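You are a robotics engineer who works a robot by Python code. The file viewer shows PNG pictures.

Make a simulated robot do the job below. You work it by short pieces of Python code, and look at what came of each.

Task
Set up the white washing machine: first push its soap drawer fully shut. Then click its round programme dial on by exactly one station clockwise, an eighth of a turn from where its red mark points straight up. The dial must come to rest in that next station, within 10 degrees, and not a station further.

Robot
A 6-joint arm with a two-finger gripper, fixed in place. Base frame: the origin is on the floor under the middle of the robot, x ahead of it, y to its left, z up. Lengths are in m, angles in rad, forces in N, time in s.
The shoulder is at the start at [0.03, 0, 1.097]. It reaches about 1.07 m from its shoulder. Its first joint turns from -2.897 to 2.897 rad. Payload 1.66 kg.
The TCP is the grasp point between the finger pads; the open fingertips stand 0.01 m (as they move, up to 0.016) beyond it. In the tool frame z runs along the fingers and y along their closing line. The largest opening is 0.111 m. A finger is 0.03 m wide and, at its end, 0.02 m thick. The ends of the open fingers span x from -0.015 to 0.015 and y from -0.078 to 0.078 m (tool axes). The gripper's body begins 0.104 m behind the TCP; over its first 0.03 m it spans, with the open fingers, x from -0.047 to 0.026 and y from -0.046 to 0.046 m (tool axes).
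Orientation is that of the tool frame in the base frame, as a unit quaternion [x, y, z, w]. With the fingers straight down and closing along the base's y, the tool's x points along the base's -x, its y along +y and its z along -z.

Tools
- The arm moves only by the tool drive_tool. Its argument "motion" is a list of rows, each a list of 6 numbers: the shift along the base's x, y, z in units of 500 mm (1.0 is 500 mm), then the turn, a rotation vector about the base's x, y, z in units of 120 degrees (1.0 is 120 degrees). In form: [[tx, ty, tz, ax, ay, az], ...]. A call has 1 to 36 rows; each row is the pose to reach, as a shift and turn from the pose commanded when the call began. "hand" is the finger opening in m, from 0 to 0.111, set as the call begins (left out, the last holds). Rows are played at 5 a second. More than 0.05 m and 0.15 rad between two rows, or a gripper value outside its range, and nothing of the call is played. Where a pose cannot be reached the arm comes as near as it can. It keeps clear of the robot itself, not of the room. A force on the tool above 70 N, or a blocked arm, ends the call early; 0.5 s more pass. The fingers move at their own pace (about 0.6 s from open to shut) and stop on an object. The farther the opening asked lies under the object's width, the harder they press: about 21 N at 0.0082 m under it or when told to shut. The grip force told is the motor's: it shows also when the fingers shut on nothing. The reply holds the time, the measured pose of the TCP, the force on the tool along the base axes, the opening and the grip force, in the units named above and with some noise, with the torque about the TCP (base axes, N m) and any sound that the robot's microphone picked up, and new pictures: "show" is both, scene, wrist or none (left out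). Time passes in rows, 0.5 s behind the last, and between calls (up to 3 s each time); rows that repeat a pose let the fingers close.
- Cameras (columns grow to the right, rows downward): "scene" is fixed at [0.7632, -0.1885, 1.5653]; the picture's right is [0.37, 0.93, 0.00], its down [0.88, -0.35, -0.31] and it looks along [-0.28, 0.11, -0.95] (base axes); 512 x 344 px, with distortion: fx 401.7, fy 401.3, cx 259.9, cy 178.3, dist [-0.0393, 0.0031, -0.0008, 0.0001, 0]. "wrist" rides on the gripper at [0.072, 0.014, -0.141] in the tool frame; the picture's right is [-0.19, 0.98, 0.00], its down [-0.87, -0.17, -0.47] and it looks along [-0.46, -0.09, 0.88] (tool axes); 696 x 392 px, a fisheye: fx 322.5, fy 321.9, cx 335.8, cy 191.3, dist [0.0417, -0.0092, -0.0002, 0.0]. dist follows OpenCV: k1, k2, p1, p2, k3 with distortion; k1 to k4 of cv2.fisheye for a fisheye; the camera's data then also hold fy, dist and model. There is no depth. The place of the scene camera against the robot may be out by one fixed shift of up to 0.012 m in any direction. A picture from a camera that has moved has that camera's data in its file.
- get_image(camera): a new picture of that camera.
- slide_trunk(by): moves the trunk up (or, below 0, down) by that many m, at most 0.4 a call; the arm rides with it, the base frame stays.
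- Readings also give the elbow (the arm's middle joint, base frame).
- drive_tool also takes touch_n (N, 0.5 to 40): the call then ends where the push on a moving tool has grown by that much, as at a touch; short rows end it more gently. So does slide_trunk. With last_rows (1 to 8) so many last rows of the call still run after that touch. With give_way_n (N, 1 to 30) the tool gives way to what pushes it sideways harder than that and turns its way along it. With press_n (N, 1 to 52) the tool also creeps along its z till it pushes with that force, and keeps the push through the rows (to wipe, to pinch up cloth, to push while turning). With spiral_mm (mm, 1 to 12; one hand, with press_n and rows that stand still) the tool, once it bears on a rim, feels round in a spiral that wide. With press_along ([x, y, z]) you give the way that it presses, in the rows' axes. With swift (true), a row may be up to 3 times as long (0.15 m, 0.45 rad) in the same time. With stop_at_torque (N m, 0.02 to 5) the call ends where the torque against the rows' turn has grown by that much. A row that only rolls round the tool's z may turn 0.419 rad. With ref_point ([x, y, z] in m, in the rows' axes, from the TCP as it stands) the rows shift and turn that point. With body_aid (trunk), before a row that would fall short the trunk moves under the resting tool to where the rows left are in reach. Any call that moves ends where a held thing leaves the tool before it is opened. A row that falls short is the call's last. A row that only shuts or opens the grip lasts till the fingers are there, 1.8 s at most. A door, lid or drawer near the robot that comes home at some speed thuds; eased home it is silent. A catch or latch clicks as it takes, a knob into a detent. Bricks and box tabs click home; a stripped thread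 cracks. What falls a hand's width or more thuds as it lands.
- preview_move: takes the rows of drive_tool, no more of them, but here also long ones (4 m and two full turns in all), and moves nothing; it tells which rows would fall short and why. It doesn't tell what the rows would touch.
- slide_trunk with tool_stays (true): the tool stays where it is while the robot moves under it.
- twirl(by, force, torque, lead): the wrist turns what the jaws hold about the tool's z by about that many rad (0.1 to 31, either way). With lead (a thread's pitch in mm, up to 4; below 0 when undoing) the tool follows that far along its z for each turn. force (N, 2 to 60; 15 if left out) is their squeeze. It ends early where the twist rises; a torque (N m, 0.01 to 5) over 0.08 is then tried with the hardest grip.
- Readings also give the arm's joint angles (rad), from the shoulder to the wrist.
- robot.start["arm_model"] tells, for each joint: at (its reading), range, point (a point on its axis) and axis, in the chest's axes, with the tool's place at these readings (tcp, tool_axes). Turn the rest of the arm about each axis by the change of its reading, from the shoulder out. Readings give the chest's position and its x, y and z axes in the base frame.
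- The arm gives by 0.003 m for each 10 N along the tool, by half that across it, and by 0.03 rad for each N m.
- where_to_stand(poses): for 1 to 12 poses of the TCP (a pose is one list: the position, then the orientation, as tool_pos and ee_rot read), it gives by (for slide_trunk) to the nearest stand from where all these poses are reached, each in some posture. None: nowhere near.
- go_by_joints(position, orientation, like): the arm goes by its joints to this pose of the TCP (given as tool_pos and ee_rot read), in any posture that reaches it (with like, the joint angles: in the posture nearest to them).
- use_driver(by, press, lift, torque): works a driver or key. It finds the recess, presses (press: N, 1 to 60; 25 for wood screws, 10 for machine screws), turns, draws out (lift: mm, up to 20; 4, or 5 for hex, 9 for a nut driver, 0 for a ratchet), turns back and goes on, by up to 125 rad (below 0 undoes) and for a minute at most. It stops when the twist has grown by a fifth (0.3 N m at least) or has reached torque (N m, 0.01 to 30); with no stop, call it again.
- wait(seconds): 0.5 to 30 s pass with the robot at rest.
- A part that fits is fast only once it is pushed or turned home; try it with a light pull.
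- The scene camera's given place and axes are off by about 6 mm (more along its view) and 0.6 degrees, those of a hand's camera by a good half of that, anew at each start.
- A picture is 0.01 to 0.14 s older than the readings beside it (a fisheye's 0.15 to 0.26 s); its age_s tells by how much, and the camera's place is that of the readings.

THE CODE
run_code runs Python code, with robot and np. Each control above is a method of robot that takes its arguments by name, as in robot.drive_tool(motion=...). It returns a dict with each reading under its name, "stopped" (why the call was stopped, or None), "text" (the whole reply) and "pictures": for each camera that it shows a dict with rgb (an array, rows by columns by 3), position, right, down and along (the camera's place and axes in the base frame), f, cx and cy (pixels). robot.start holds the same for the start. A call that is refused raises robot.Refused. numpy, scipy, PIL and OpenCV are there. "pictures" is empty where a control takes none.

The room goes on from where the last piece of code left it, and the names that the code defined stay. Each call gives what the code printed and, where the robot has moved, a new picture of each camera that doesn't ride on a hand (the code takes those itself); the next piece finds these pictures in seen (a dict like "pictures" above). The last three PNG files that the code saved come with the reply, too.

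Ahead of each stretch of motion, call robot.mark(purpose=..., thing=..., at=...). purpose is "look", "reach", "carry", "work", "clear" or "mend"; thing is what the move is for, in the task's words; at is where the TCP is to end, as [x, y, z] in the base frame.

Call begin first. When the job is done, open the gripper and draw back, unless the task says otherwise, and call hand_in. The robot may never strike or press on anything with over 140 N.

Request:
begin()

```text
The code runs in /workdir/runs/start0.
clock: 0.0
tool_pos: [0.4843, -0.1125, 0.9993]
ee_rot: [0.0, 1.0, 0.0, 0.0]
contact_force: [-0.5, -0.7, -0.5]
ft_torque: [-0.03, 0.02, -0.03]
gripper_width: 0.1108
finger_force: 0.1
joint angles: [0.241, 0.251, 0.0, 2.225, 0.0, 1.571, -0.241]
elbow: [0.1197, -0.0204, 1.4569]
trunk travel left (down, up): [-0.094, 0.496]
chest position: [0.0002, 0.0001, 1.0967]
chest axes: [[1.0, 0.0, 0.0], [0.0, 1.0, 0.0], [0.0, 0.0, 1.0]]
at 0 s; pictures: scene
```

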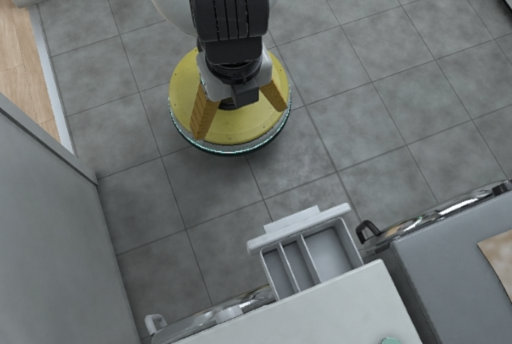

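```python
from PIL import Image
import cv2
print({k:v for k,v in robot.start.items() if k not in('pictures',)})
s=robot.get_image(camera='scene'); w=robot.get_image(camera='wrist')
print(s['text']); print(w['text'])
S0=s['pictures']['scene']; W0=w['pictures']['wrist']
for p in (S0,W0): print({k:v for k,v in p.items() if k!='rgb'})
Image.fromarray(S0['rgb']).resize((1536,1032),Image.LANCZOS).save('s0.png')
Image.fromarray(W0['rgb']).resize((1392,784),Image.LANCZOS).save('w0.png')
```

```text
{'stopped': None, 'text': 'clock: 0.0\ntool_pos: [0.4843, -0.1125, 0.9993]\nee_rot: [0.0, 1.0, 0.0, 0.0]\ncontact_force: [-0.5, -0.7, -0.5]\nft_torque: [-0.03, 0.02, -0.03]\ngripper_width: 0.1108\nfinger_force: 0.1\njoint angles: [0.241, 0.251, 0.0, 2.225, 0.0, 1.571, -0.241]\nelbow: [0.1197, -0.0204, 1.4569]\ntrunk travel left (down, up): [-0.094, 0.496]\nchest position: [0.0002, 0.0001, 1.0967]\nchest axes: [[1.0, 0.0, 0.0], [0.0, 1.0, 0.0], [0.0, 0.0, 1.0]]', 'clock': 0.0, 'tool_pos': [0.4843, -0.1125, 0.9993], 'ee_rot': [0.0, 1.0, 0.0, 0.0], 'contact_force': [-0.5, -0.7, -0.5], 'ft_torque': [-0.03, 0.02, -0.03], 'gripper_width': 0.1108, 'finger_force': 0.1, 'joint angles': [0.241, 0.251, 0.0, 2.225, 0.0, 1.571, -0.241], 'elbow': [0.1197, -0.0204, 1.4569], 'trunk travel left (down, up)': [-0.094, 0.496], 'chest position': [0.0002, 0.0001, 1.0967], 'chest axes': [[1.0, 0.0, 0.0], [0.0, 1.0, 0.0], [0.0, 0.0, 1.0]], 'arm_model': {'at': [0.24068, 0.25133, 0.0, 2.22495, -0.00017, 1.5708, -0.24068], 'range': [[-2.86234, 2.86234], [-0.90757, 1.46608], [0.0, 0.0], [0.48869, 2.9147], [-2.86234, 2.86234], [-2.00713, 2.00713], [-3.00197, 3.00197]], 'point': [[0.03, 0.0, -0.1675], [0.03, 0.0, 0.0], [0.0571, -0.0067, 0.1088], [0.1204, -0.0222, 0.3626], [0.3868, -0.0876, 0.1523], [0.4839, -0.1114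, 0.1523], [0.4839, -0.1115, 0.0873]], 'axis': [[0.0, 0.0, -1.0], [0.0, 0.0, 0.0], [0.0, 0.0, 0.0], [0.0, 0.0, 0.0], [0.9712, -0.2384, 0.0], [0.2384, 0.9712, -0.0001], [0.0, -0.0001, -1.0]], 'slides': [False, False, False, False, False, False, False], 'tcp': [0.4839, -0.1115, -0.0975], 'tool_axes': [[-1.0, 0.0, 0.0], [0.0, 1.0, -0.0001], [0.0, -0.0001, -1.0]]}}
taken
taken
{'position': array([ 0.7632, -0.1885,  1.5653]), 'right': array([0.3721, 0.9282, 0.    ]), 'down': array([ 0.8838, -0.3543, -0.3055]), 'along': array([-0.2835,  0.1137, -0.9522]), 'f': 401.7, 'cx': 259.9, 'cy': 178.3, 'fy': 401.3, 'dist': array([-0.0393,  0.0031, -0.0008,  0.0001,  0.    ]), 'model': 'radial', 'age_s': 0.017}
{'position': array([ 0.4123, -0.0988,  1.1403]), 'right': array([ 1.917e-01,  9.815e-01, -9.000e-04]), 'down': array([ 0.8655, -0.1686,  0.4717]), 'along': array([ 0.4628, -0.0912, -0.8817]), 'f': 322.5, 'cx': 335.8, 'cy': 191.3, 'fy': 321.9, 'dist': array([ 0.0417, -0.0092, -0.0002,  0.    ]), 'model': 'fisheye', 'age_s': 0.178}
at 0 s; pictures: s0.png, w0.png
```

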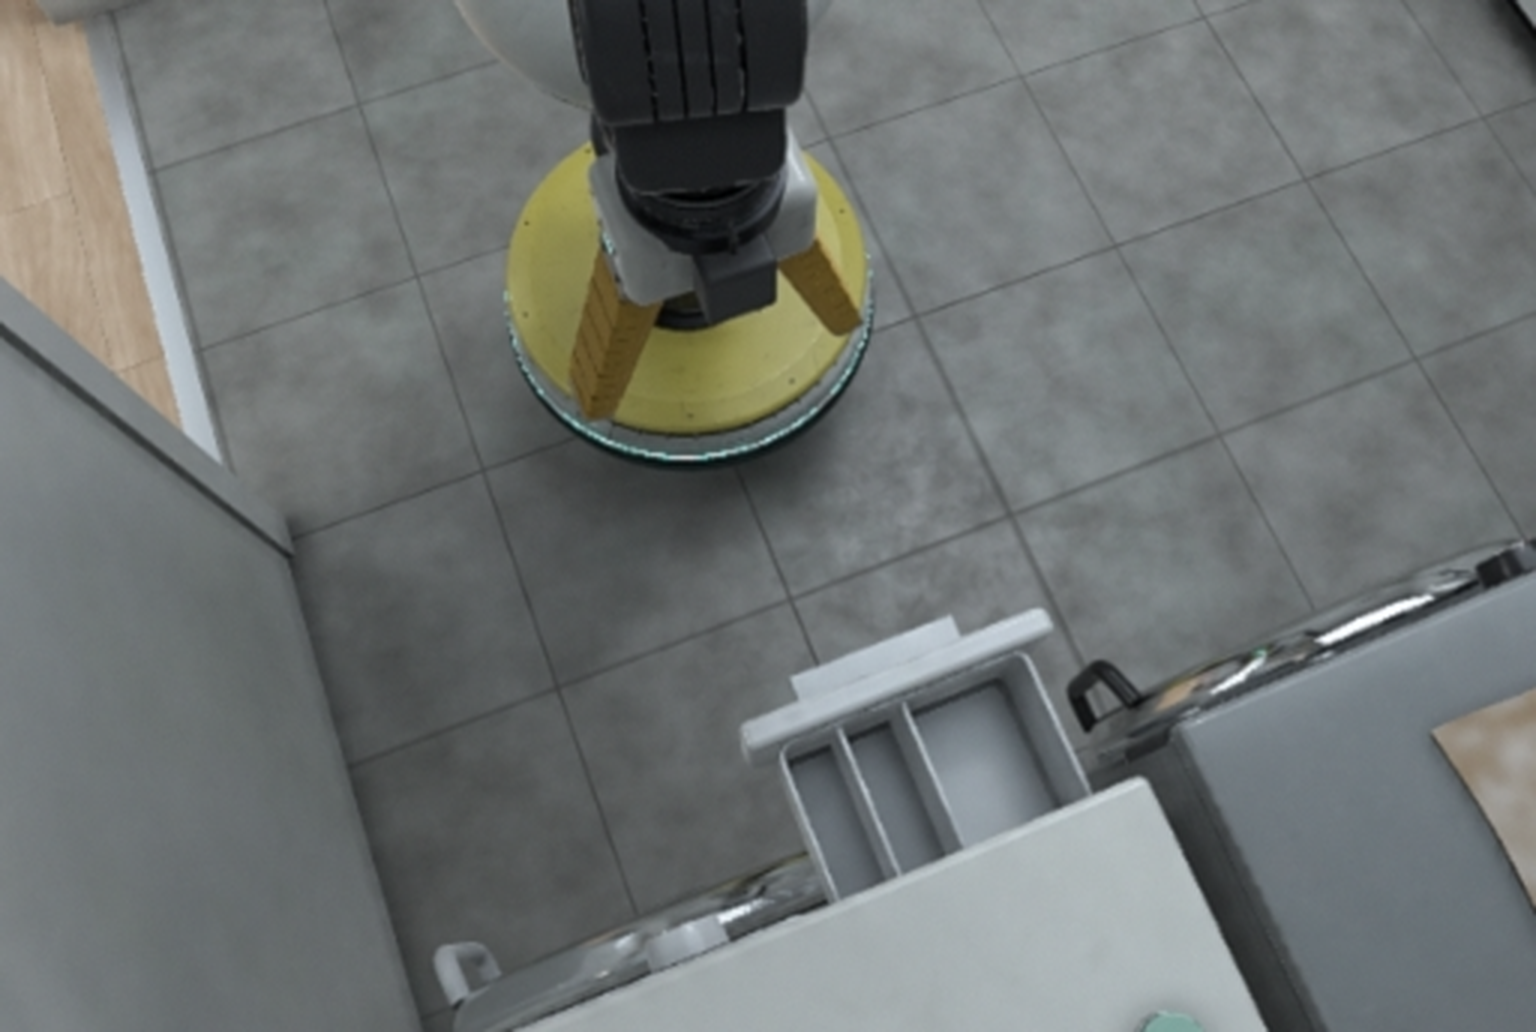

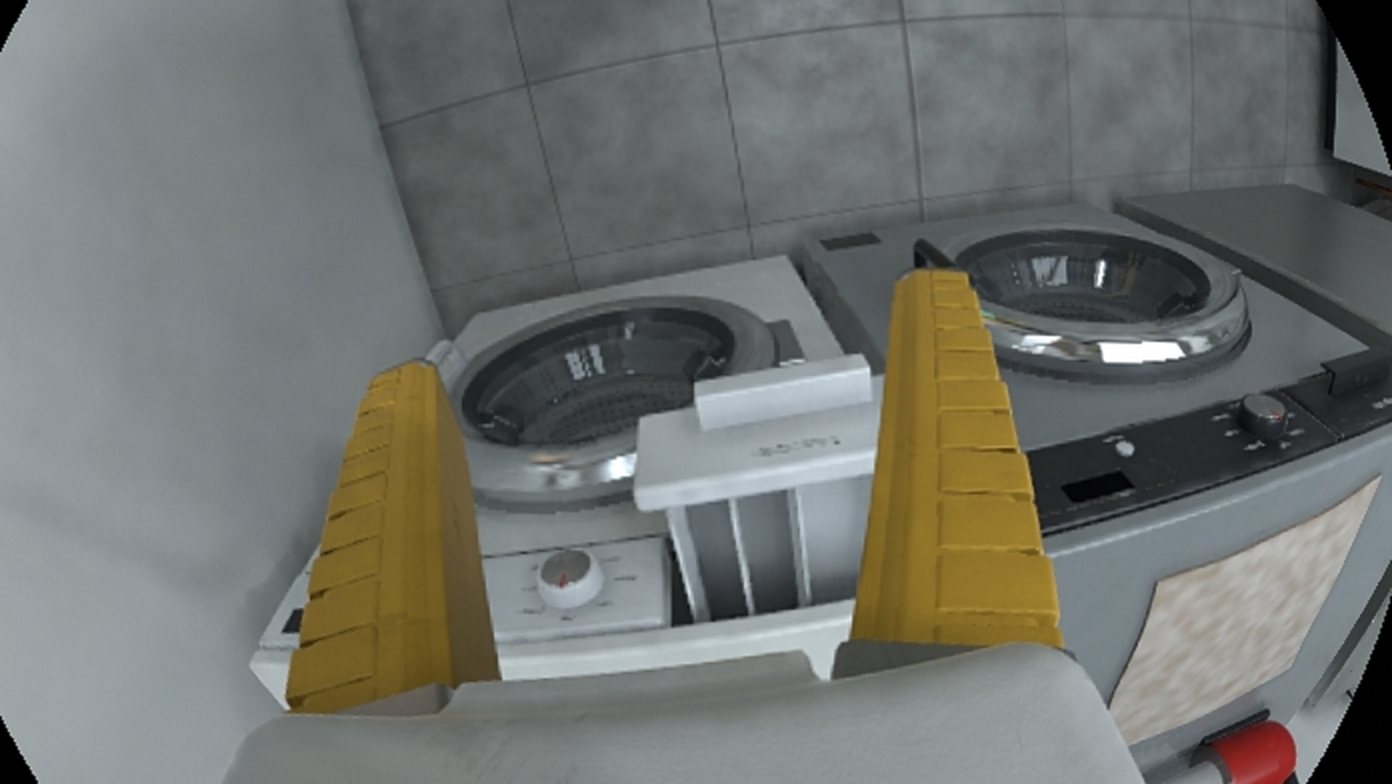

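```python
from PIL import ImageDraw
from scipy.spatial.transform import Rotation as R
def K(p): return np.array([[p['f'],0,p['cx']],[0,p['fy'],p['cy']],[0,0,1.]])
def ray(p,uv):
    pt=np.array(uv,float).reshape(1,1,2)
    if p['model']=='fisheye': n=cv2.fisheye.undistortPoints(pt,K(p),np.array(p['dist'],float))[0,0]
    else: n=cv2.undistortPoints(pt,K(p),np.array(p['dist'],float))[0,0]
    d=n[0]*p['right']+n[1]*p['down']+p['along']; return d/np.linalg.norm(d)
def proj(p,X):
    X=np.atleast_2d(X)-p['position']; c=np.stack([X@p['right'],X@p['down'],X@p['along']],-1).reshape(-1,1,3)
    if p['model']=='fisheye': u=cv2.fisheye.projectPoints(c,np.zeros(3),np.zeros(3),K(p),np.array(p['dist'],float))[0]
    else: u=cv2.projectPoints(c,np.zeros(3),np.zeros(3),K(p),np.array(p['dist'],float))[0]
    return u.reshape(-1,2)
def tri(*obs):
    A=np.zeros((3,3));b=np.zeros(3)
    for p,uv in obs:
        d=ray(p,uv);M=np.eye(3)-np.outer(d,d);A+=M;b+=M@p['position']
    X=np.linalg.solve(A,b)
    e=[np.linalg.norm(np.cross(X-p['position'],ray(p,uv))) for p,uv in obs]
    return X.round(4),np.round(e,4)
def crop(p,box,sc,name):
    im=Image.fromarray(p['rgb']).crop(box).resize(((box[2]-box[0])*sc,(box[3]-box[1])*sc),Image.BICUBIC)
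    d=ImageDraw.Draw(im)
    for x in range((box[0]+9)//10*10,box[2],10):
        X=(x-box[0]+.5)*sc; d.line([X,0,X,8],fill='red'); d.text((X+2,8),str(x),fill='red')
    for y in range((box[1]+9)//10*10,box[3],10):
        Y=(y-box[1]+.5)*sc; d.line([0,Y,8,Y],fill='red'); d.text((10,Y-5),str(y),fill='red')
    im.save(name)
crop(S0,(200,190,400,344),7,'a.png')
crop(W0,(230,160,460,345),6,'b.png')
```

```text
at 0 s; pictures: a.png, b.png
```

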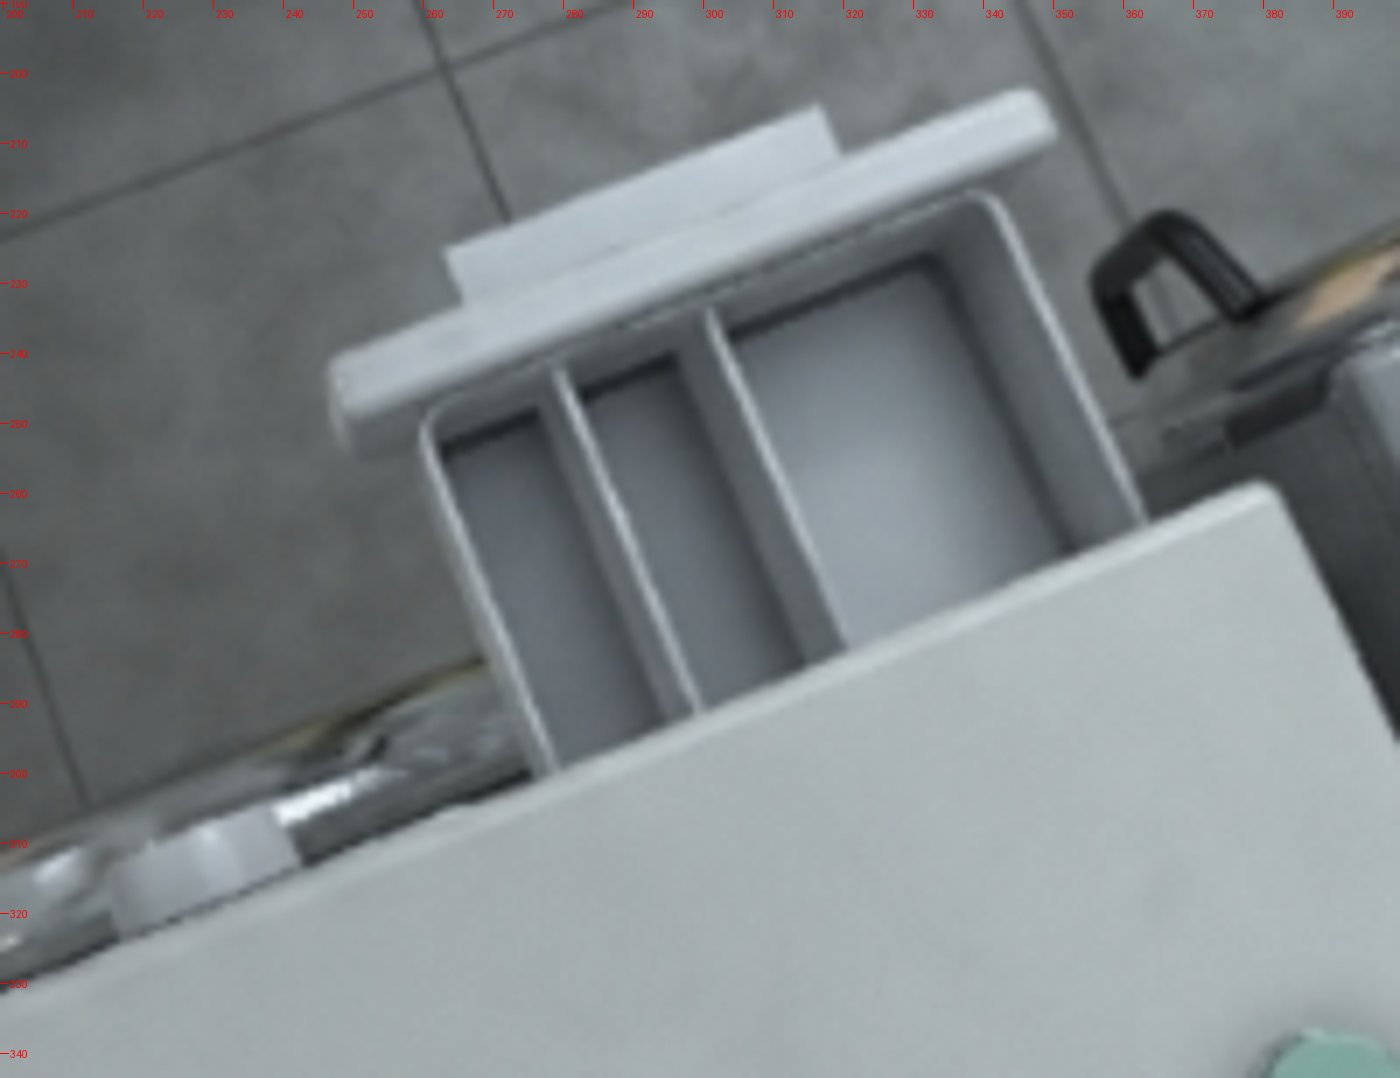

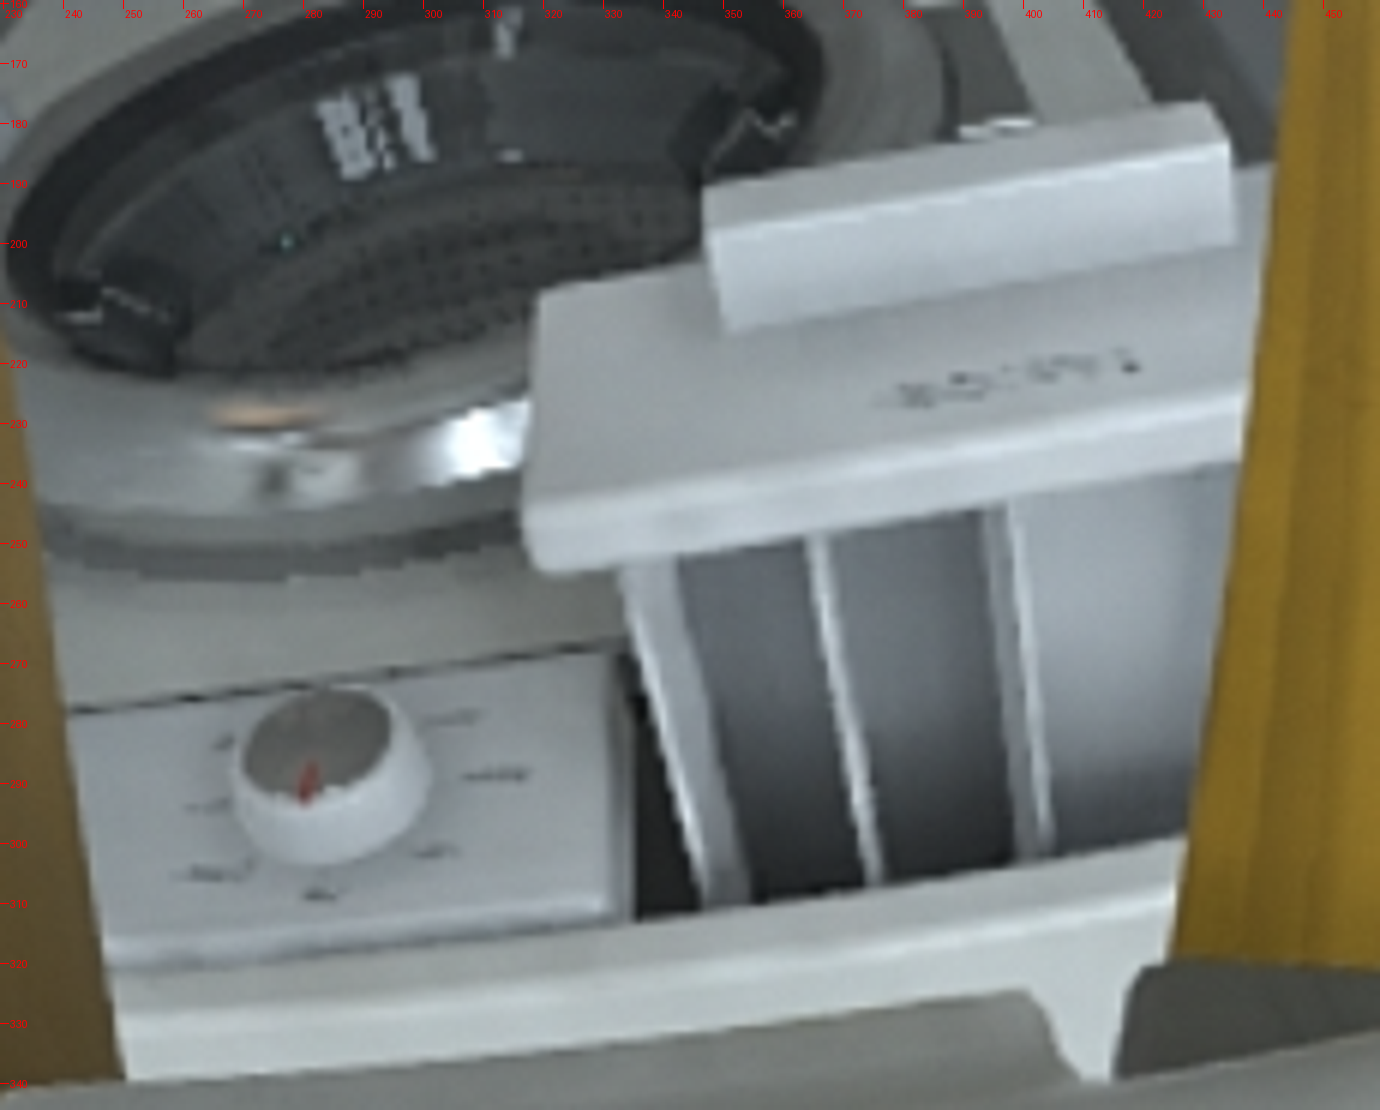

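```python
def A(x,y): return (200+x/7-.5,190+y/7-.5)
def B(x,y): return (230+x/6-.5,160+y/6-.5)
print('handle top front R',tri((S0,A(443,249)),(W0,B(707,234))))
print('handle top front L',tri((S0,A(820,104)),(W0,B(1229,141))))
print('panel top front R',tri((S0,A(331,360)),(W0,B(522,512))))
print('panel top back R',tri((S0,A(350,420)),(W0,B(537,574))))
print('dial top front',tri((S0,A(188,842)),(W0,B(306,800))))
def onz(p,uv,z): d=ray(p,uv); return (p['position']+d*(z-p['position'][2])/d[2]).round(4)
def onx(p,uv,x): d=ray(p,uv); return (p['position']+d*(x-p['position'][0])/d[0]).round(4)
for z in (0.82,0.85):
  print(z,[onz(S0,A(*q),z) for q in [(0,995),(560,772),(1270,480),(1400,745),(331,360),(1030,86),(1060,132),(560,370),(700,712),(710,312),(848,650)]])
```

```text
handle top front R (array([ 0.6201, -0.1246,  0.7699]), array([0.0003, 0.0003]))
handle top front L (array([ 0.6208, -0.0063,  0.7673]), array([0., 0.]))
panel top front R (array([ 0.6465, -0.1684,  0.8255]), array([0.0006, 0.0006]))
panel top back R (array([ 0.6631, -0.1692,  0.8254]), array([0.0003, 0.0003]))
dial top front (array([ 0.7457, -0.2482,  0.8004]), array([0.001, 0.001]))
0.82 [array([ 0.7635, -0.3023,  0.82  ]), array([ 0.7657, -0.1518,  0.82  ]), array([0.7676, 0.0498, 0.82  ]), array([0.8407, 0.0504, 0.82  ]), array([ 0.6458, -0.1676,  0.82  ]), array([0.6471, 0.0372, 0.82  ]), array([0.6619, 0.0392, 0.82  ]), array([ 0.6709, -0.1123,  0.82  ]), array([ 0.7654, -0.1128,  0.82  ]), array([ 0.6715, -0.0691,  0.82  ]), array([ 0.7655, -0.0712,  0.82  ])]
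0.85 [array([ 0.7635, -0.2977,  0.85  ]), array([ 0.7656, -0.1533,  0.85  ]), array([0.7674, 0.0402, 0.85  ]), array([0.8375, 0.0408, 0.85  ]), array([ 0.6505, -0.1685,  0.85  ]), array([0.6518, 0.0281, 0.85  ]), array([0.6659, 0.03  , 0.85  ]), array([ 0.6746, -0.1153,  0.85  ]), array([ 0.7653, -0.1159,  0.85  ]), array([ 0.6752, -0.0739,  0.85  ]), array([ 0.7654, -0.0759,  0.85  ])]
at 0 s; pictures: none, as the robot has not moved
```

```python
print('panel bottom',onx(W0,B(540,292),0.6465),'handle bottom',onx(W0,B(705,186),0.620),'handle root',onx(W0,B(725,334),0.6465))
for x in (0.74,0.745,0.75): print(x,[onx(W0,B(*q),x) for q in [(306,800),(328,686),(240,755),(392,728),(316,743)]])
for x in (0.765,0.775): print(x,[onx(W0,B(*q),x) for q in [(612,655),(610,905),(310,866),(432,775),(320,893),(495,775),(210,806)]])
def rows_from(p0,R0,poses):
    out=[]
    for p,Rr in poses:
        out.append(list((np.array(p)-p0)/0.5)+list((Rr*R0.inv()).as_rotvec()/np.radians(120)))
    return [[float(v) for v in r] for r in out]
cmdp=np.array(robot.start['tool_pos']); cmdR=R.from_quat([0,1,0,0])
RH=R.from_rotvec([0,-np.pi/2,0])*cmdR
print(RH.as_matrix().round(3),RH.as_quat())
def ease(n,a=0.25):
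    t=np.linspace(0,1,2001); v=np.minimum(1,np.minimum(t,1-t)/a); s=np.cumsum(v); s/=s[-1]
    return np.interp(np.arange(1,n+1)/n,t,s)
P1=np.array([0.595,-0.065,0.798])
poses=[(cmdp+(P1-cmdp)*np.array([s**1.5,s,s]),R.from_rotvec([0,-np.pi/2*s,0])*cmdR) for s in ease(16)]
rows1=rows_from(cmdp,cmdR,poses)
print(robot.preview_move(motion=rows1)['text'])
more=poses+[([0.68,-0.065,0.798],RH),([0.755,-0.065,0.798],RH),([0.69,-0.12,0.79],RH),([0.69,-0.248,0.777],RH),([0.755,-0.248,0.777],RH),([0.755,-0.248,0.777],R.from_rotvec([np.pi/4,0,0])*RH),([0.66,-0.248,0.777],R.from_rotvec([np.pi/4,0,0])*RH)]
print(robot.preview_move(motion=rows_from(cmdp,cmdR,more)))
```

```text
panel bottom [ 0.6465 -0.1691  0.7377] handle bottom [ 0.62   -0.124   0.7479] handle root [ 0.6465 -0.1248  0.7702]
0.74 [array([ 0.74  , -0.2467,  0.8059]), array([ 0.74  , -0.2465,  0.7639]), array([ 0.74  , -0.2673,  0.7869]), array([ 0.74  , -0.2268,  0.7832]), array([ 0.74  , -0.2468,  0.7855])]
0.745 [array([ 0.745 , -0.2489,  0.8008]), array([ 0.745 , -0.2487,  0.7582]), array([ 0.745 , -0.2699,  0.7815]), array([ 0.745 , -0.2287,  0.7778]), array([ 0.745 , -0.2491,  0.7801])]
0.75 [array([ 0.75  , -0.2512,  0.7957]), array([ 0.75  , -0.251 ,  0.7524]), array([ 0.75  , -0.2725,  0.7761]), array([ 0.75  , -0.2307,  0.7723]), array([ 0.75  , -0.2513,  0.7747])]
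0.765 [array([ 0.765 , -0.1753,  0.738 ]), array([ 0.765 , -0.1748,  0.8292]), array([ 0.765 , -0.2535,  0.8049]), array([ 0.765 , -0.2234,  0.7763]), array([ 0.765 , -0.2495,  0.8147]), array([ 0.765 , -0.2061,  0.7792]), array([ 0.765 , -0.2856,  0.7789])]
0.775 [array([ 0.775 , -0.1775,  0.7266]), array([ 0.775 , -0.1769,  0.8203]), array([ 0.775 , -0.2578,  0.7954]), array([ 0.775 , -0.2269,  0.766 ]), array([ 0.775 , -0.2538,  0.8054]), array([ 0.775 , -0.2091,  0.769 ]), array([ 0.775 , -0.2909,  0.7687])]
[[-0.  0.  1.]
 [ 0.  1.  0.]
 [-1.  0. -0.]] [0.         0.70710678 0.         0.70710678]
would fall short: row 8, 9, 10, 11, 12, 13, 14, 15, 16 (row 8: joint 3 at its end (1 is at the shoulder); short by 0.013 m and 0.087 rad; no clear posture reaches the last pose from here; with body_aid the robot looks for a place from which the rows are in reach)
{'stopped': None, 'text': 'would fall short: row 8, 9, 10, 11, 12, 13, 14, 15, 16, 17, 18, 19, 20, 21, 22, 23 (row 8: joint 3 at its end (1 is at the shoulder); short by 0.013 m and 0.087 rad; no clear posture reaches the last pose from here; with body_aid the robot looks for a place from which the rows are in reach)', 'would fall short': 'row 8, 9, 10, 11, 12, 13, 14, 15, 16, 17, 18, 19, 20, 21, 22, 23 (row 8: joint 3 at its end (1 is at the shoulder); short by 0.013 m and 0.087 rad; no clear posture reaches the last pose from here; with body_aid the robot looks for a place from which the rows are in reach)', 'pictures': {}}
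at 0 s; pictures: scene
```

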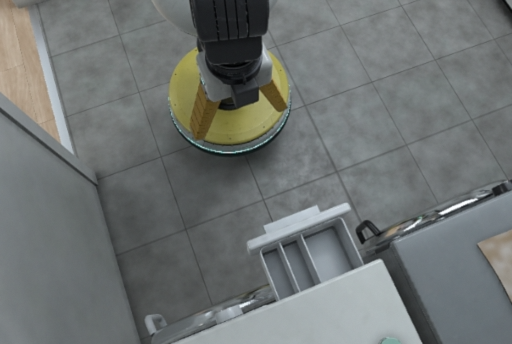

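```python
def tilt(a): return R.from_rotvec([0,np.radians(a),0])*RH
def ik(p,Rr,zs):
    M=Rr.as_matrix(); w=np.array(p)-0.2498*M[:,2]-[0.03,0,zs]
    az=np.arctan2(w[1],w[0]); r=np.hypot(w[0],w[1])-0.1; z=w[2]; L1,L2=0.3744,0.3456
    d=np.hypot(r,z); b=np.arctan2(r,z)
    q2=b-np.arccos((L1**2+d*d-L2**2)/(2*L1*d)); q4=b+np.arccos((L2**2+d*d-L1**2)/(2*L2*d))
    zl=R.from_rotvec([0,0,-az]).apply(M[:,2])
    return np.round([-az,q2,q4,np.arctan2(zl[1],-zl[2]),np.arccos(zl[0])],3)
print(ik(cmdp,cmdR,1.0967))
zs=1.0967-0.09
for p,a in [([0.60,-0.065,0.805],50),([0.60,-0.065,0.805],55),([0.745,-0.065,0.805],50),([0.70,-0.15,0.81],35),([0.70,-0.248,0.79],25),([0.70,-0.248,0.79],20),([0.72,-0.248,0.785],15),([0.748,-0.248,0.778],10),([0.748,-0.248,0.778],5),([0.748,-0.248,0.778],0)]:
    print(p,a,ik(p,tilt(a),zs),ik(p,R.from_rotvec([np.pi/4,0,0])*tilt(a),zs))
for a in (0,5,10):
    print(a,robot.where_to_stand(poses=[[0.60,-0.065,0.805]+list(tilt(52).as_quat()),[0.745,-0.065,0.805]+list(tilt(52).as_quat()),[0.748,-0.248,0.778]+list(tilt(a).as_quat()),[0.748,-0.248,0.778]+list((R.from_rotvec([np.pi/4,0,0])*tilt(a)).as_quat())])['text'])
```

```text
[0.243 0.253 2.224 0.    1.571]
[0.6, -0.065, 0.805] 50 [0.157 0.566 2.806 0.131 0.883] [0.455 0.779 2.87  0.957 1.225]
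[0.6, -0.065, 0.805] 55 [0.151 0.546 2.733 0.105 0.968] [0.457 0.77  2.803 0.928 1.308]
[0.745, -0.065, 0.805] 50 [0.117 0.76  2.524 0.097 0.878] [0.347 0.933 2.564 0.931 1.137]
[0.7, -0.15, 0.81] 35 [0.312 0.774 2.764 0.413 0.677] [0.495 0.926 2.757 1.073 1.014]
[0.7, -0.248, 0.79] 25 [0.51  0.948 2.836 0.808 0.658] [0.629 1.064 2.783 1.203 0.98 ]
[0.7, -0.248, 0.79] 20 [0.518 0.997 2.888 0.937 0.616] [0.616 1.088 2.842 1.255 0.893]
[0.72, -0.248, 0.785] 15 [0.505 1.074 2.898 1.065 0.563] [0.58  1.141 2.86  1.309 0.784]
[0.748, -0.248, 0.778] 10 [0.484 1.163 2.88  1.208 0.512] [0.533 1.207 2.853 1.371 0.667]
[0.748, -0.248, 0.778] 5 [0.486 1.218 2.91  1.386 0.493] [0.512 1.239 2.896 1.457 0.576]
[0.748, -0.248, 0.778] 0 [0.487 1.274 2.932 1.571 0.487] [0.487 1.274 2.932 1.571 0.487]
0 by: None
5 by: None
10 by: None
at 0 s; pictures: scene
```

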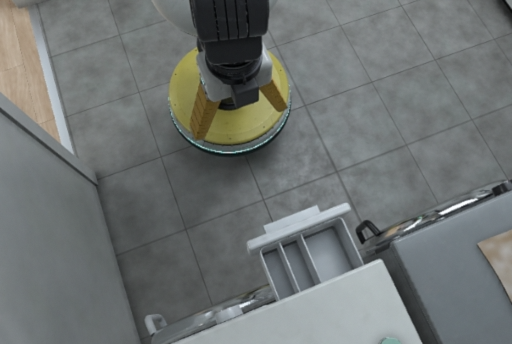

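```python
RX=lambda d:R.from_rotvec([np.radians(d),0,0])
def ws(*ps): return robot.where_to_stand(poses=[[float(v) for v in list(p)+list(r.as_quat())] for p,r in ps])['text']
for a in (45,50,55,60,65,70): print('pre',a,ws(([0.60,-0.065,0.805],tilt(a))))
for a in (20,30,40,50): print('end',a,ws(([0.745,-0.065,0.805],tilt(a))))
for a in (0,5,10,12,15,18,20,25,30): print('dial',a,ws(([0.748,-0.248,0.778],tilt(a))),ws(([0.748,-0.248,0.778],RX(45)*tilt(a))),ik([0.748,-0.248,0.778],tilt(a),1.0967))
```

```text
pre 45 by: None
pre 50 by: None
pre 55 by: None
pre 60 by: 0.0
pre 65 by: 0.0
pre 70 by: 0.0
end 20 by: None
end 30 by: None
end 40 by: 0.0
end 50 by: 0.0
dial 0 by: None by: None [0.487 1.511 2.979 1.571 0.487]
dial 5 by: None by: None [0.486 1.454 2.971 1.386 0.493]
dial 10 by: None by: None [0.484 1.398 2.954 1.208 0.512]
dial 12 by: None by: 0.0 [0.482 1.377 2.946 1.141 0.523]
dial 15 by: None by: 0.0 [0.48  1.345 2.93  1.045 0.542]
dial 18 by: 0.0 by: 0.0 [0.477 1.314 2.912 0.954 0.564]
dial 20 by: 0.0 by: 0.0 [0.474 1.294 2.899 0.898 0.581]
dial 25 by: 0.0 by: 0.0 [0.467 1.247 2.861 0.768 0.628]
dial 30 by: 0.0 by: 0.0 [0.459 1.205 2.818 0.655 0.682]
at 0 s; pictures: scene
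```

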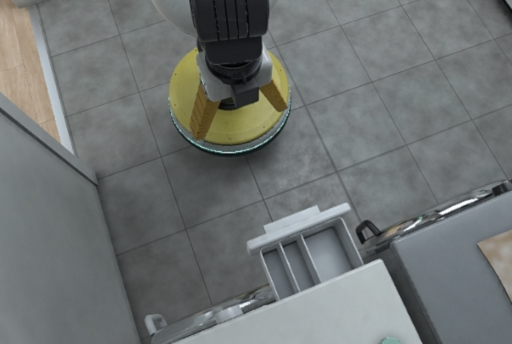

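```python
P1=np.array([0.600,-0.065,0.807])
robot.mark(purpose='reach',thing='soap drawer',at=P1.tolist())
r=robot.slide_trunk(by=-0.09); print(r['text'])
W1=robot.get_image(camera='wrist')['pictures']['wrist']
Image.fromarray(W1['rgb']).resize((1392,784),Image.LANCZOS).save('w1.png')
cmdp=np.array(r['tool_pos']); cmdR=R.from_quat([0,1,0,0])
poses=[(cmdp+(P1-cmdp)*s,tilt(90-40*s)) for s in ease(8)]
more=poses+[([0.68,-0.065,0.806],tilt(50)),([0.745,-0.065,0.806],tilt(50)),([0.70,-0.15,0.81],tilt(35)),([0.70,-0.248,0.79],tilt(22)),([0.748,-0.248,0.778],tilt(8)),([0.748,-0.248,0.778],RX(45)*tilt(8))]
print(robot.preview_move(motion=rows_from(cmdp,cmdR,more))['text'])
```

```text
clock: 1.6
tool_pos: [0.484, -0.1108, 0.9094]
ee_rot: [0.0, 1.0, 0.0, 0.0]
contact_force: [-0.6, 0.3, 0.0]
ft_torque: [0.02, 0.03, 0.0]
gripper_width: 0.1108
finger_force: 0.1
joint angles: [0.241, 0.251, 0.0, 2.224, 0.0, 1.571, -0.241]
elbow: [0.1215, -0.0236, 1.3671]
trunk travel left (down, up): [-0.004, 0.586]
chest position: [-0.0005, -0.0003, 1.006]
chest axes: [[1.0, 0.0, 0.0], [0.0, 1.0, 0.0], [0.0, 0.0, 1.0]]
every row is in reach
at 2 s; pictures: scene, w1.png
```

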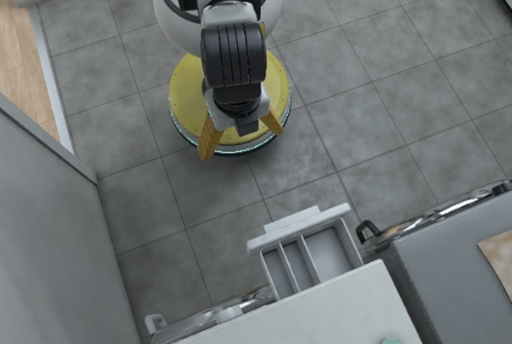

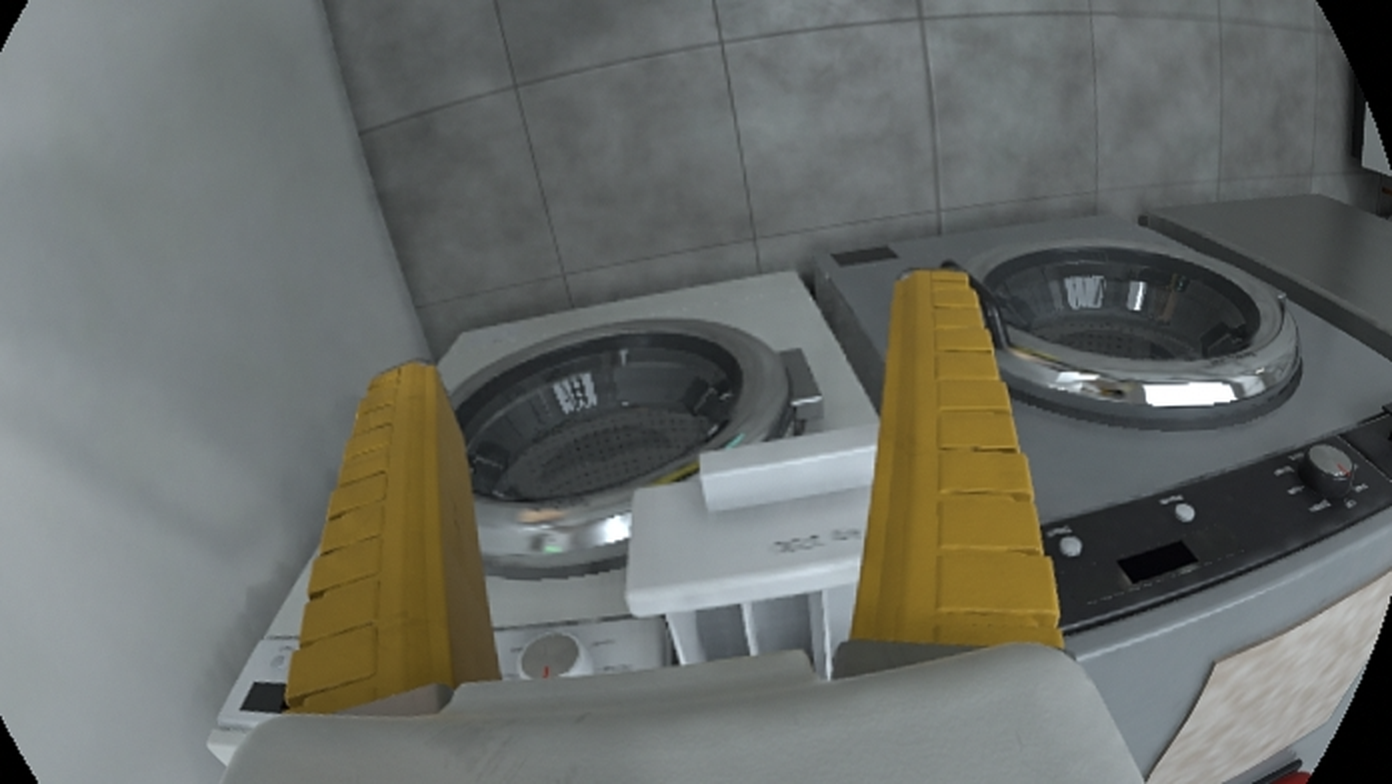

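```python
robot.mark(purpose='reach',thing='soap drawer',at=P1.tolist())
r=robot.drive_tool(motion=rows_from(cmdp,cmdR,poses),hand=0.0); print(r['text'])
cmdp,cmdR=poses[-1]
W2=robot.get_image(camera='wrist')['pictures']['wrist']
S2=robot.get_image(camera='scene')['pictures']['scene']
Image.fromarray(W2['rgb']).resize((1392,784),Image.LANCZOS).save('w2.png')
crop(S2,(200,130,400,344),5,'a.png')
print(proj(S2,r['tool_pos']),proj(W2,r['tool_pos']))
```

```text
clock: 3.7
tool_pos: [0.6009, -0.0652, 0.8073]
ee_rot: [0.0, 0.939, -0.003, 0.343]
contact_force: [0.0, 0.2, -0.5]
ft_torque: [-0.02, -0.03, -0.03]
gripper_width: 0.0002
finger_force: 17.0
joint angles: [0.155, 0.559, 0.0, 2.801, 0.124, 0.88, -0.201]
elbow: [0.2244, -0.0336, 1.3234]
joints allow a turn about the tool's z of: [3.142, -2.793]
trunk travel left (down, up): [-0.004, 0.586]
chest position: [-0.0004, -0.0003, 1.0059]
chest axes: [[1.0, 0.0, -0.0001], [0.0, 1.0, 0.0], [0.0001, 0.0, 1.0]]
[[287.6638289 201.1012677]] [[337.55677161 189.40276504]]
at 4 s; pictures: scene, w2.png, a.png
```

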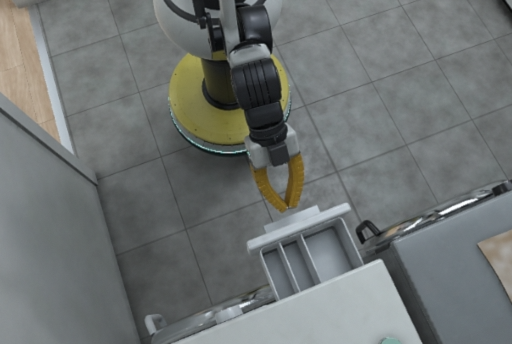

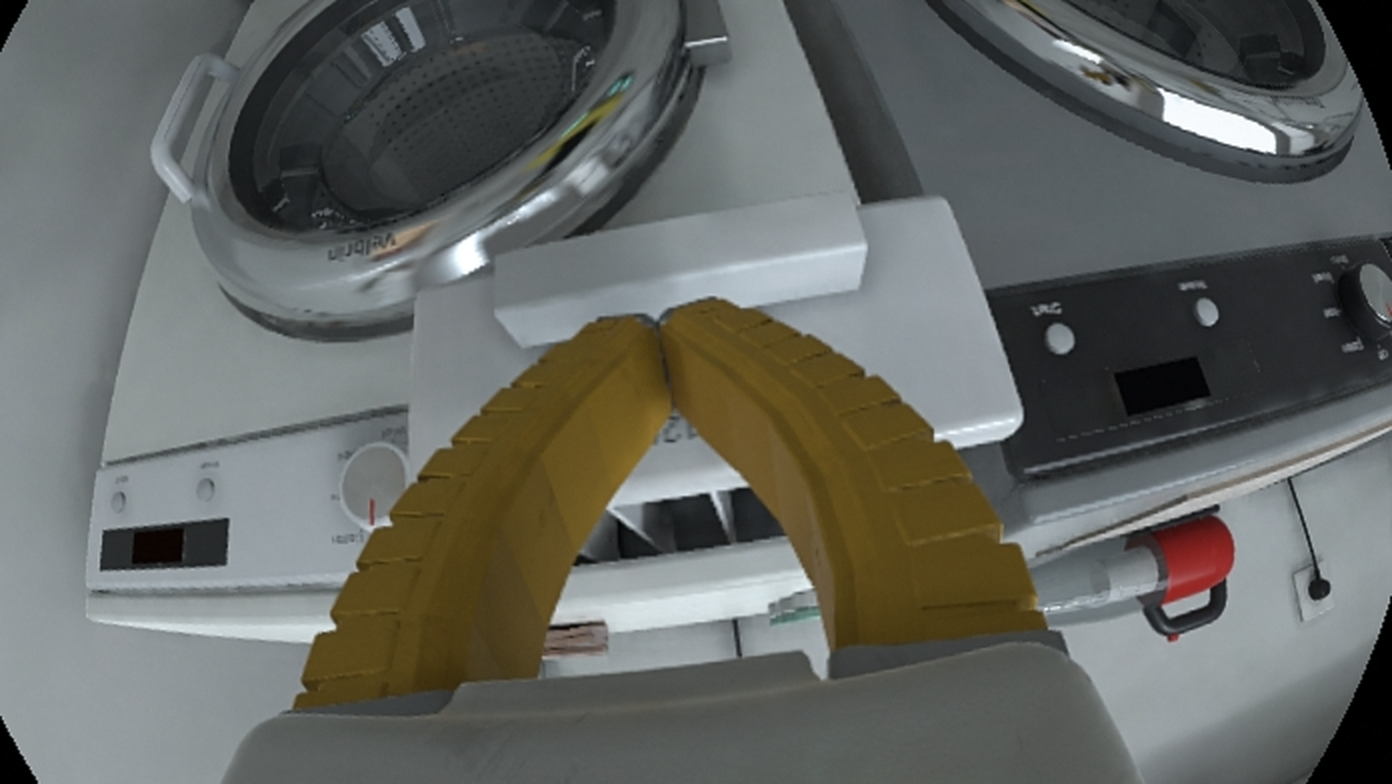

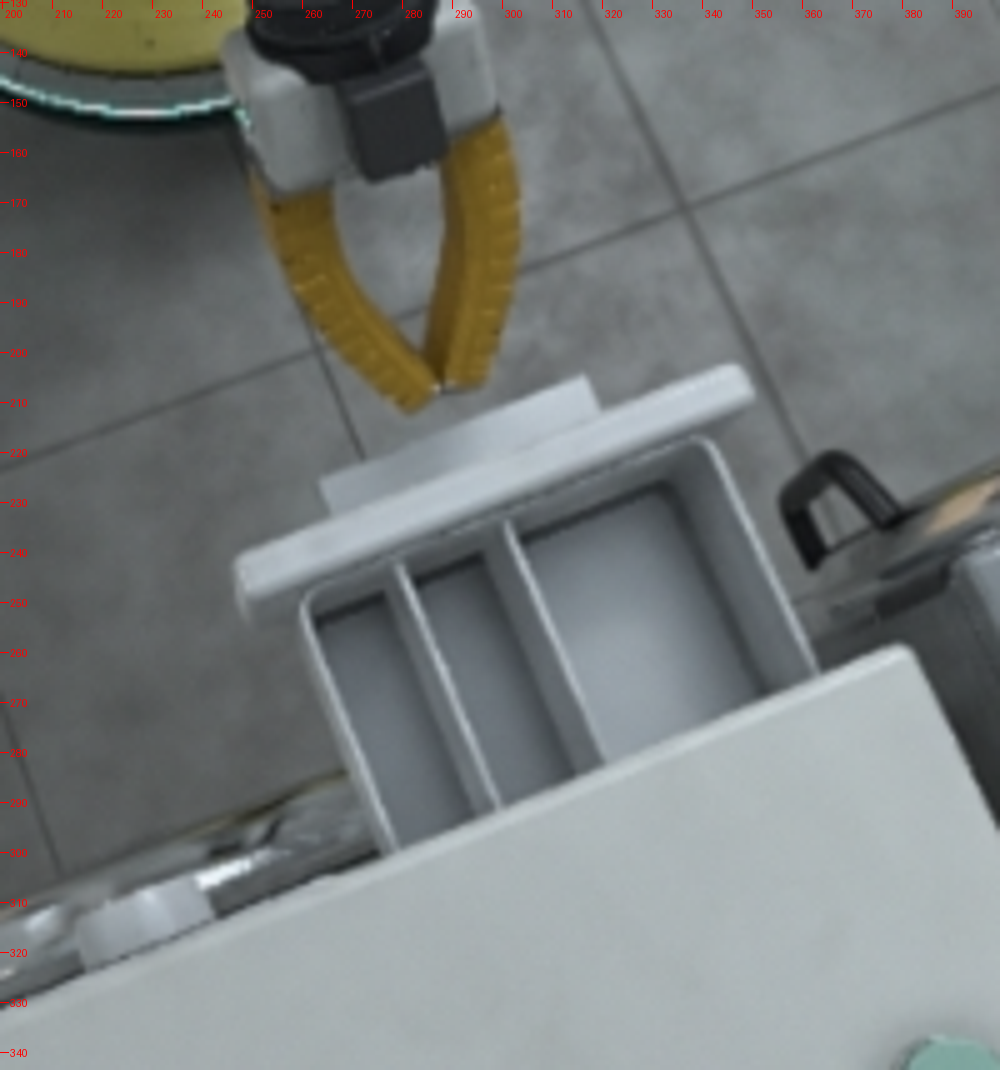

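```python
def D(x,y): return (x/2-.5,y/2-.5)
print('handle top front R',tri((W0,B(707,234)),(W2,D(495,311)),(W1,D(701,476))))
print('handle top front L',tri((W0,B(1229,141)),(W2,D(868,243))))
print('handle root R',tri((W0,B(725,334)),(W2,D(521,348))))
print('handle root L',tri((W0,B(1235,243)),(W2,D(860,289))))
print('panel bottom R',tri((W0,B(540,292)),(W2,D(416,291))))
print('red outer',tri((W0,B(306,800)),(W2,D(372,525))), 'inner',tri((W0,B(311,764)),(W2,D(372,499))))
print('centre',tri((W0,B(316,743)),(W2,D(374,487))))
print(onx(W2,D(1022,428),0.6465),onx(W2,D(948,196),0.6465),onx(W2,D(680,480),0.6465))
```

```text
handle top front R (array([ 0.6248, -0.1234,  0.763 ]), array([0.0014, 0.0006, 0.0008]))
handle top front L (array([ 0.6226, -0.0043,  0.7639]), array([0.0012, 0.0012]))
handle root R (array([ 0.6507, -0.1244,  0.7644]), array([0.0009, 0.0009]))
handle root L (array([ 0.6483, -0.0044,  0.7657]), array([0.0013, 0.0013]))
panel bottom R (array([ 0.6522, -0.1701,  0.7289]), array([0.0008, 0.0008]))
red outer (array([ 0.7463, -0.2486,  0.8002]), array([0.0008, 0.0008])) inner (array([ 0.7477, -0.2498,  0.7856]), array([0.0008, 0.0008]))
centre (array([ 0.7469, -0.2486,  0.7791]), array([0.0013, 0.0013]))
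[0.6465 0.0375 0.8241] [0.6465 0.0396 0.7336] [ 0.6465 -0.0722  0.8216]
at 4 s; pictures: none, as the robot has not moved
```

```python
robot.mark(purpose='work',thing='soap drawer',at=[0.753,-0.065,0.802])
P2=np.array([0.732,-0.065,0.802])
poses=[(np.array([cmdp[0]+(P2[0]-cmdp[0])*s,-0.065,cmdp[2]+(P2[2]-cmdp[2])*min(1,s*5)]),tilt(50)) for s in ease(14)]
r=robot.drive_tool(motion=rows_from(cmdp,cmdR,poses)); print(r['text'])
if r['stopped'] is None:
    cmdp,cmdR=poses[-1]
    if np.linalg.norm(r['contact_force'])<20:
        poses=[(cmdp+[0.002*i,0,0],cmdR) for i in range(1,19)]
        r=robot.drive_tool(motion=rows_from(cmdp,cmdR,poses),touch_n=16); print(r['text'])
W3=robot.get_image(camera='wrist')['pictures']['wrist']
S3=robot.get_image(camera='scene')['pictures']['scene']
Image.fromarray(W3['rgb']).resize((1392,784),Image.LANCZOS).save('w3.png')
crop(S3,(200,190,400,344),7,'a.png')
```

```text
clock: 6.7
tool_pos: [0.7315, -0.0661, 0.802]
ee_rot: [0.0, 0.939, -0.003, 0.343]
contact_force: [0.1, 0.4, 0.2]
ft_torque: [-0.02, -0.01, 0.01]
gripper_width: 0.0002
finger_force: 16.3
joint angles: [0.119, 0.747, 0.0, 2.559, 0.096, 0.876, -0.155]
elbow: [0.2833, -0.0299, 1.2785]
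joints allow a turn about the tool's z of: [3.142, -2.793]
trunk travel left (down, up): [-0.004, 0.586]
chest position: [-0.0005, -0.0003, 1.0059]
chest axes: [[1.0, 0.0, 0.0], [0.0, 1.0, 0.0], [0.0, 0.0, 1.0]]
clock: 9.9
tool_pos: [0.75, -0.0655, 0.8013]
ee_rot: [-0.001, 0.941, -0.001, 0.339]
contact_force: [-4.8, 0.4, -0.2]
ft_torque: [0.01, 0.04, 0.01]
gripper_width: 0.0002
finger_force: 15.4
joint angles: [0.115, 0.775, 0.0, 2.519, 0.091, 0.885, -0.148]
elbow: [0.2904, -0.0294, 1.2722]
joints allow a turn about the tool's z of: [3.142, -2.793]
trunk travel left (down, up): [-0.004, 0.586]
chest position: [-0.0006, -0.0003, 1.0059]
chest axes: [[1.0, 0.0, 0.0002], [0.0, 1.0, 0.0], [-0.0002, 0.0, 1.0]]
heard: click
stopped in row 13: the force on the tool changed by as much as was asked; the commanded pose now lies on the row's line, as far along as the tool got
at 10 s; pictures: scene, w3.png, a.png
```

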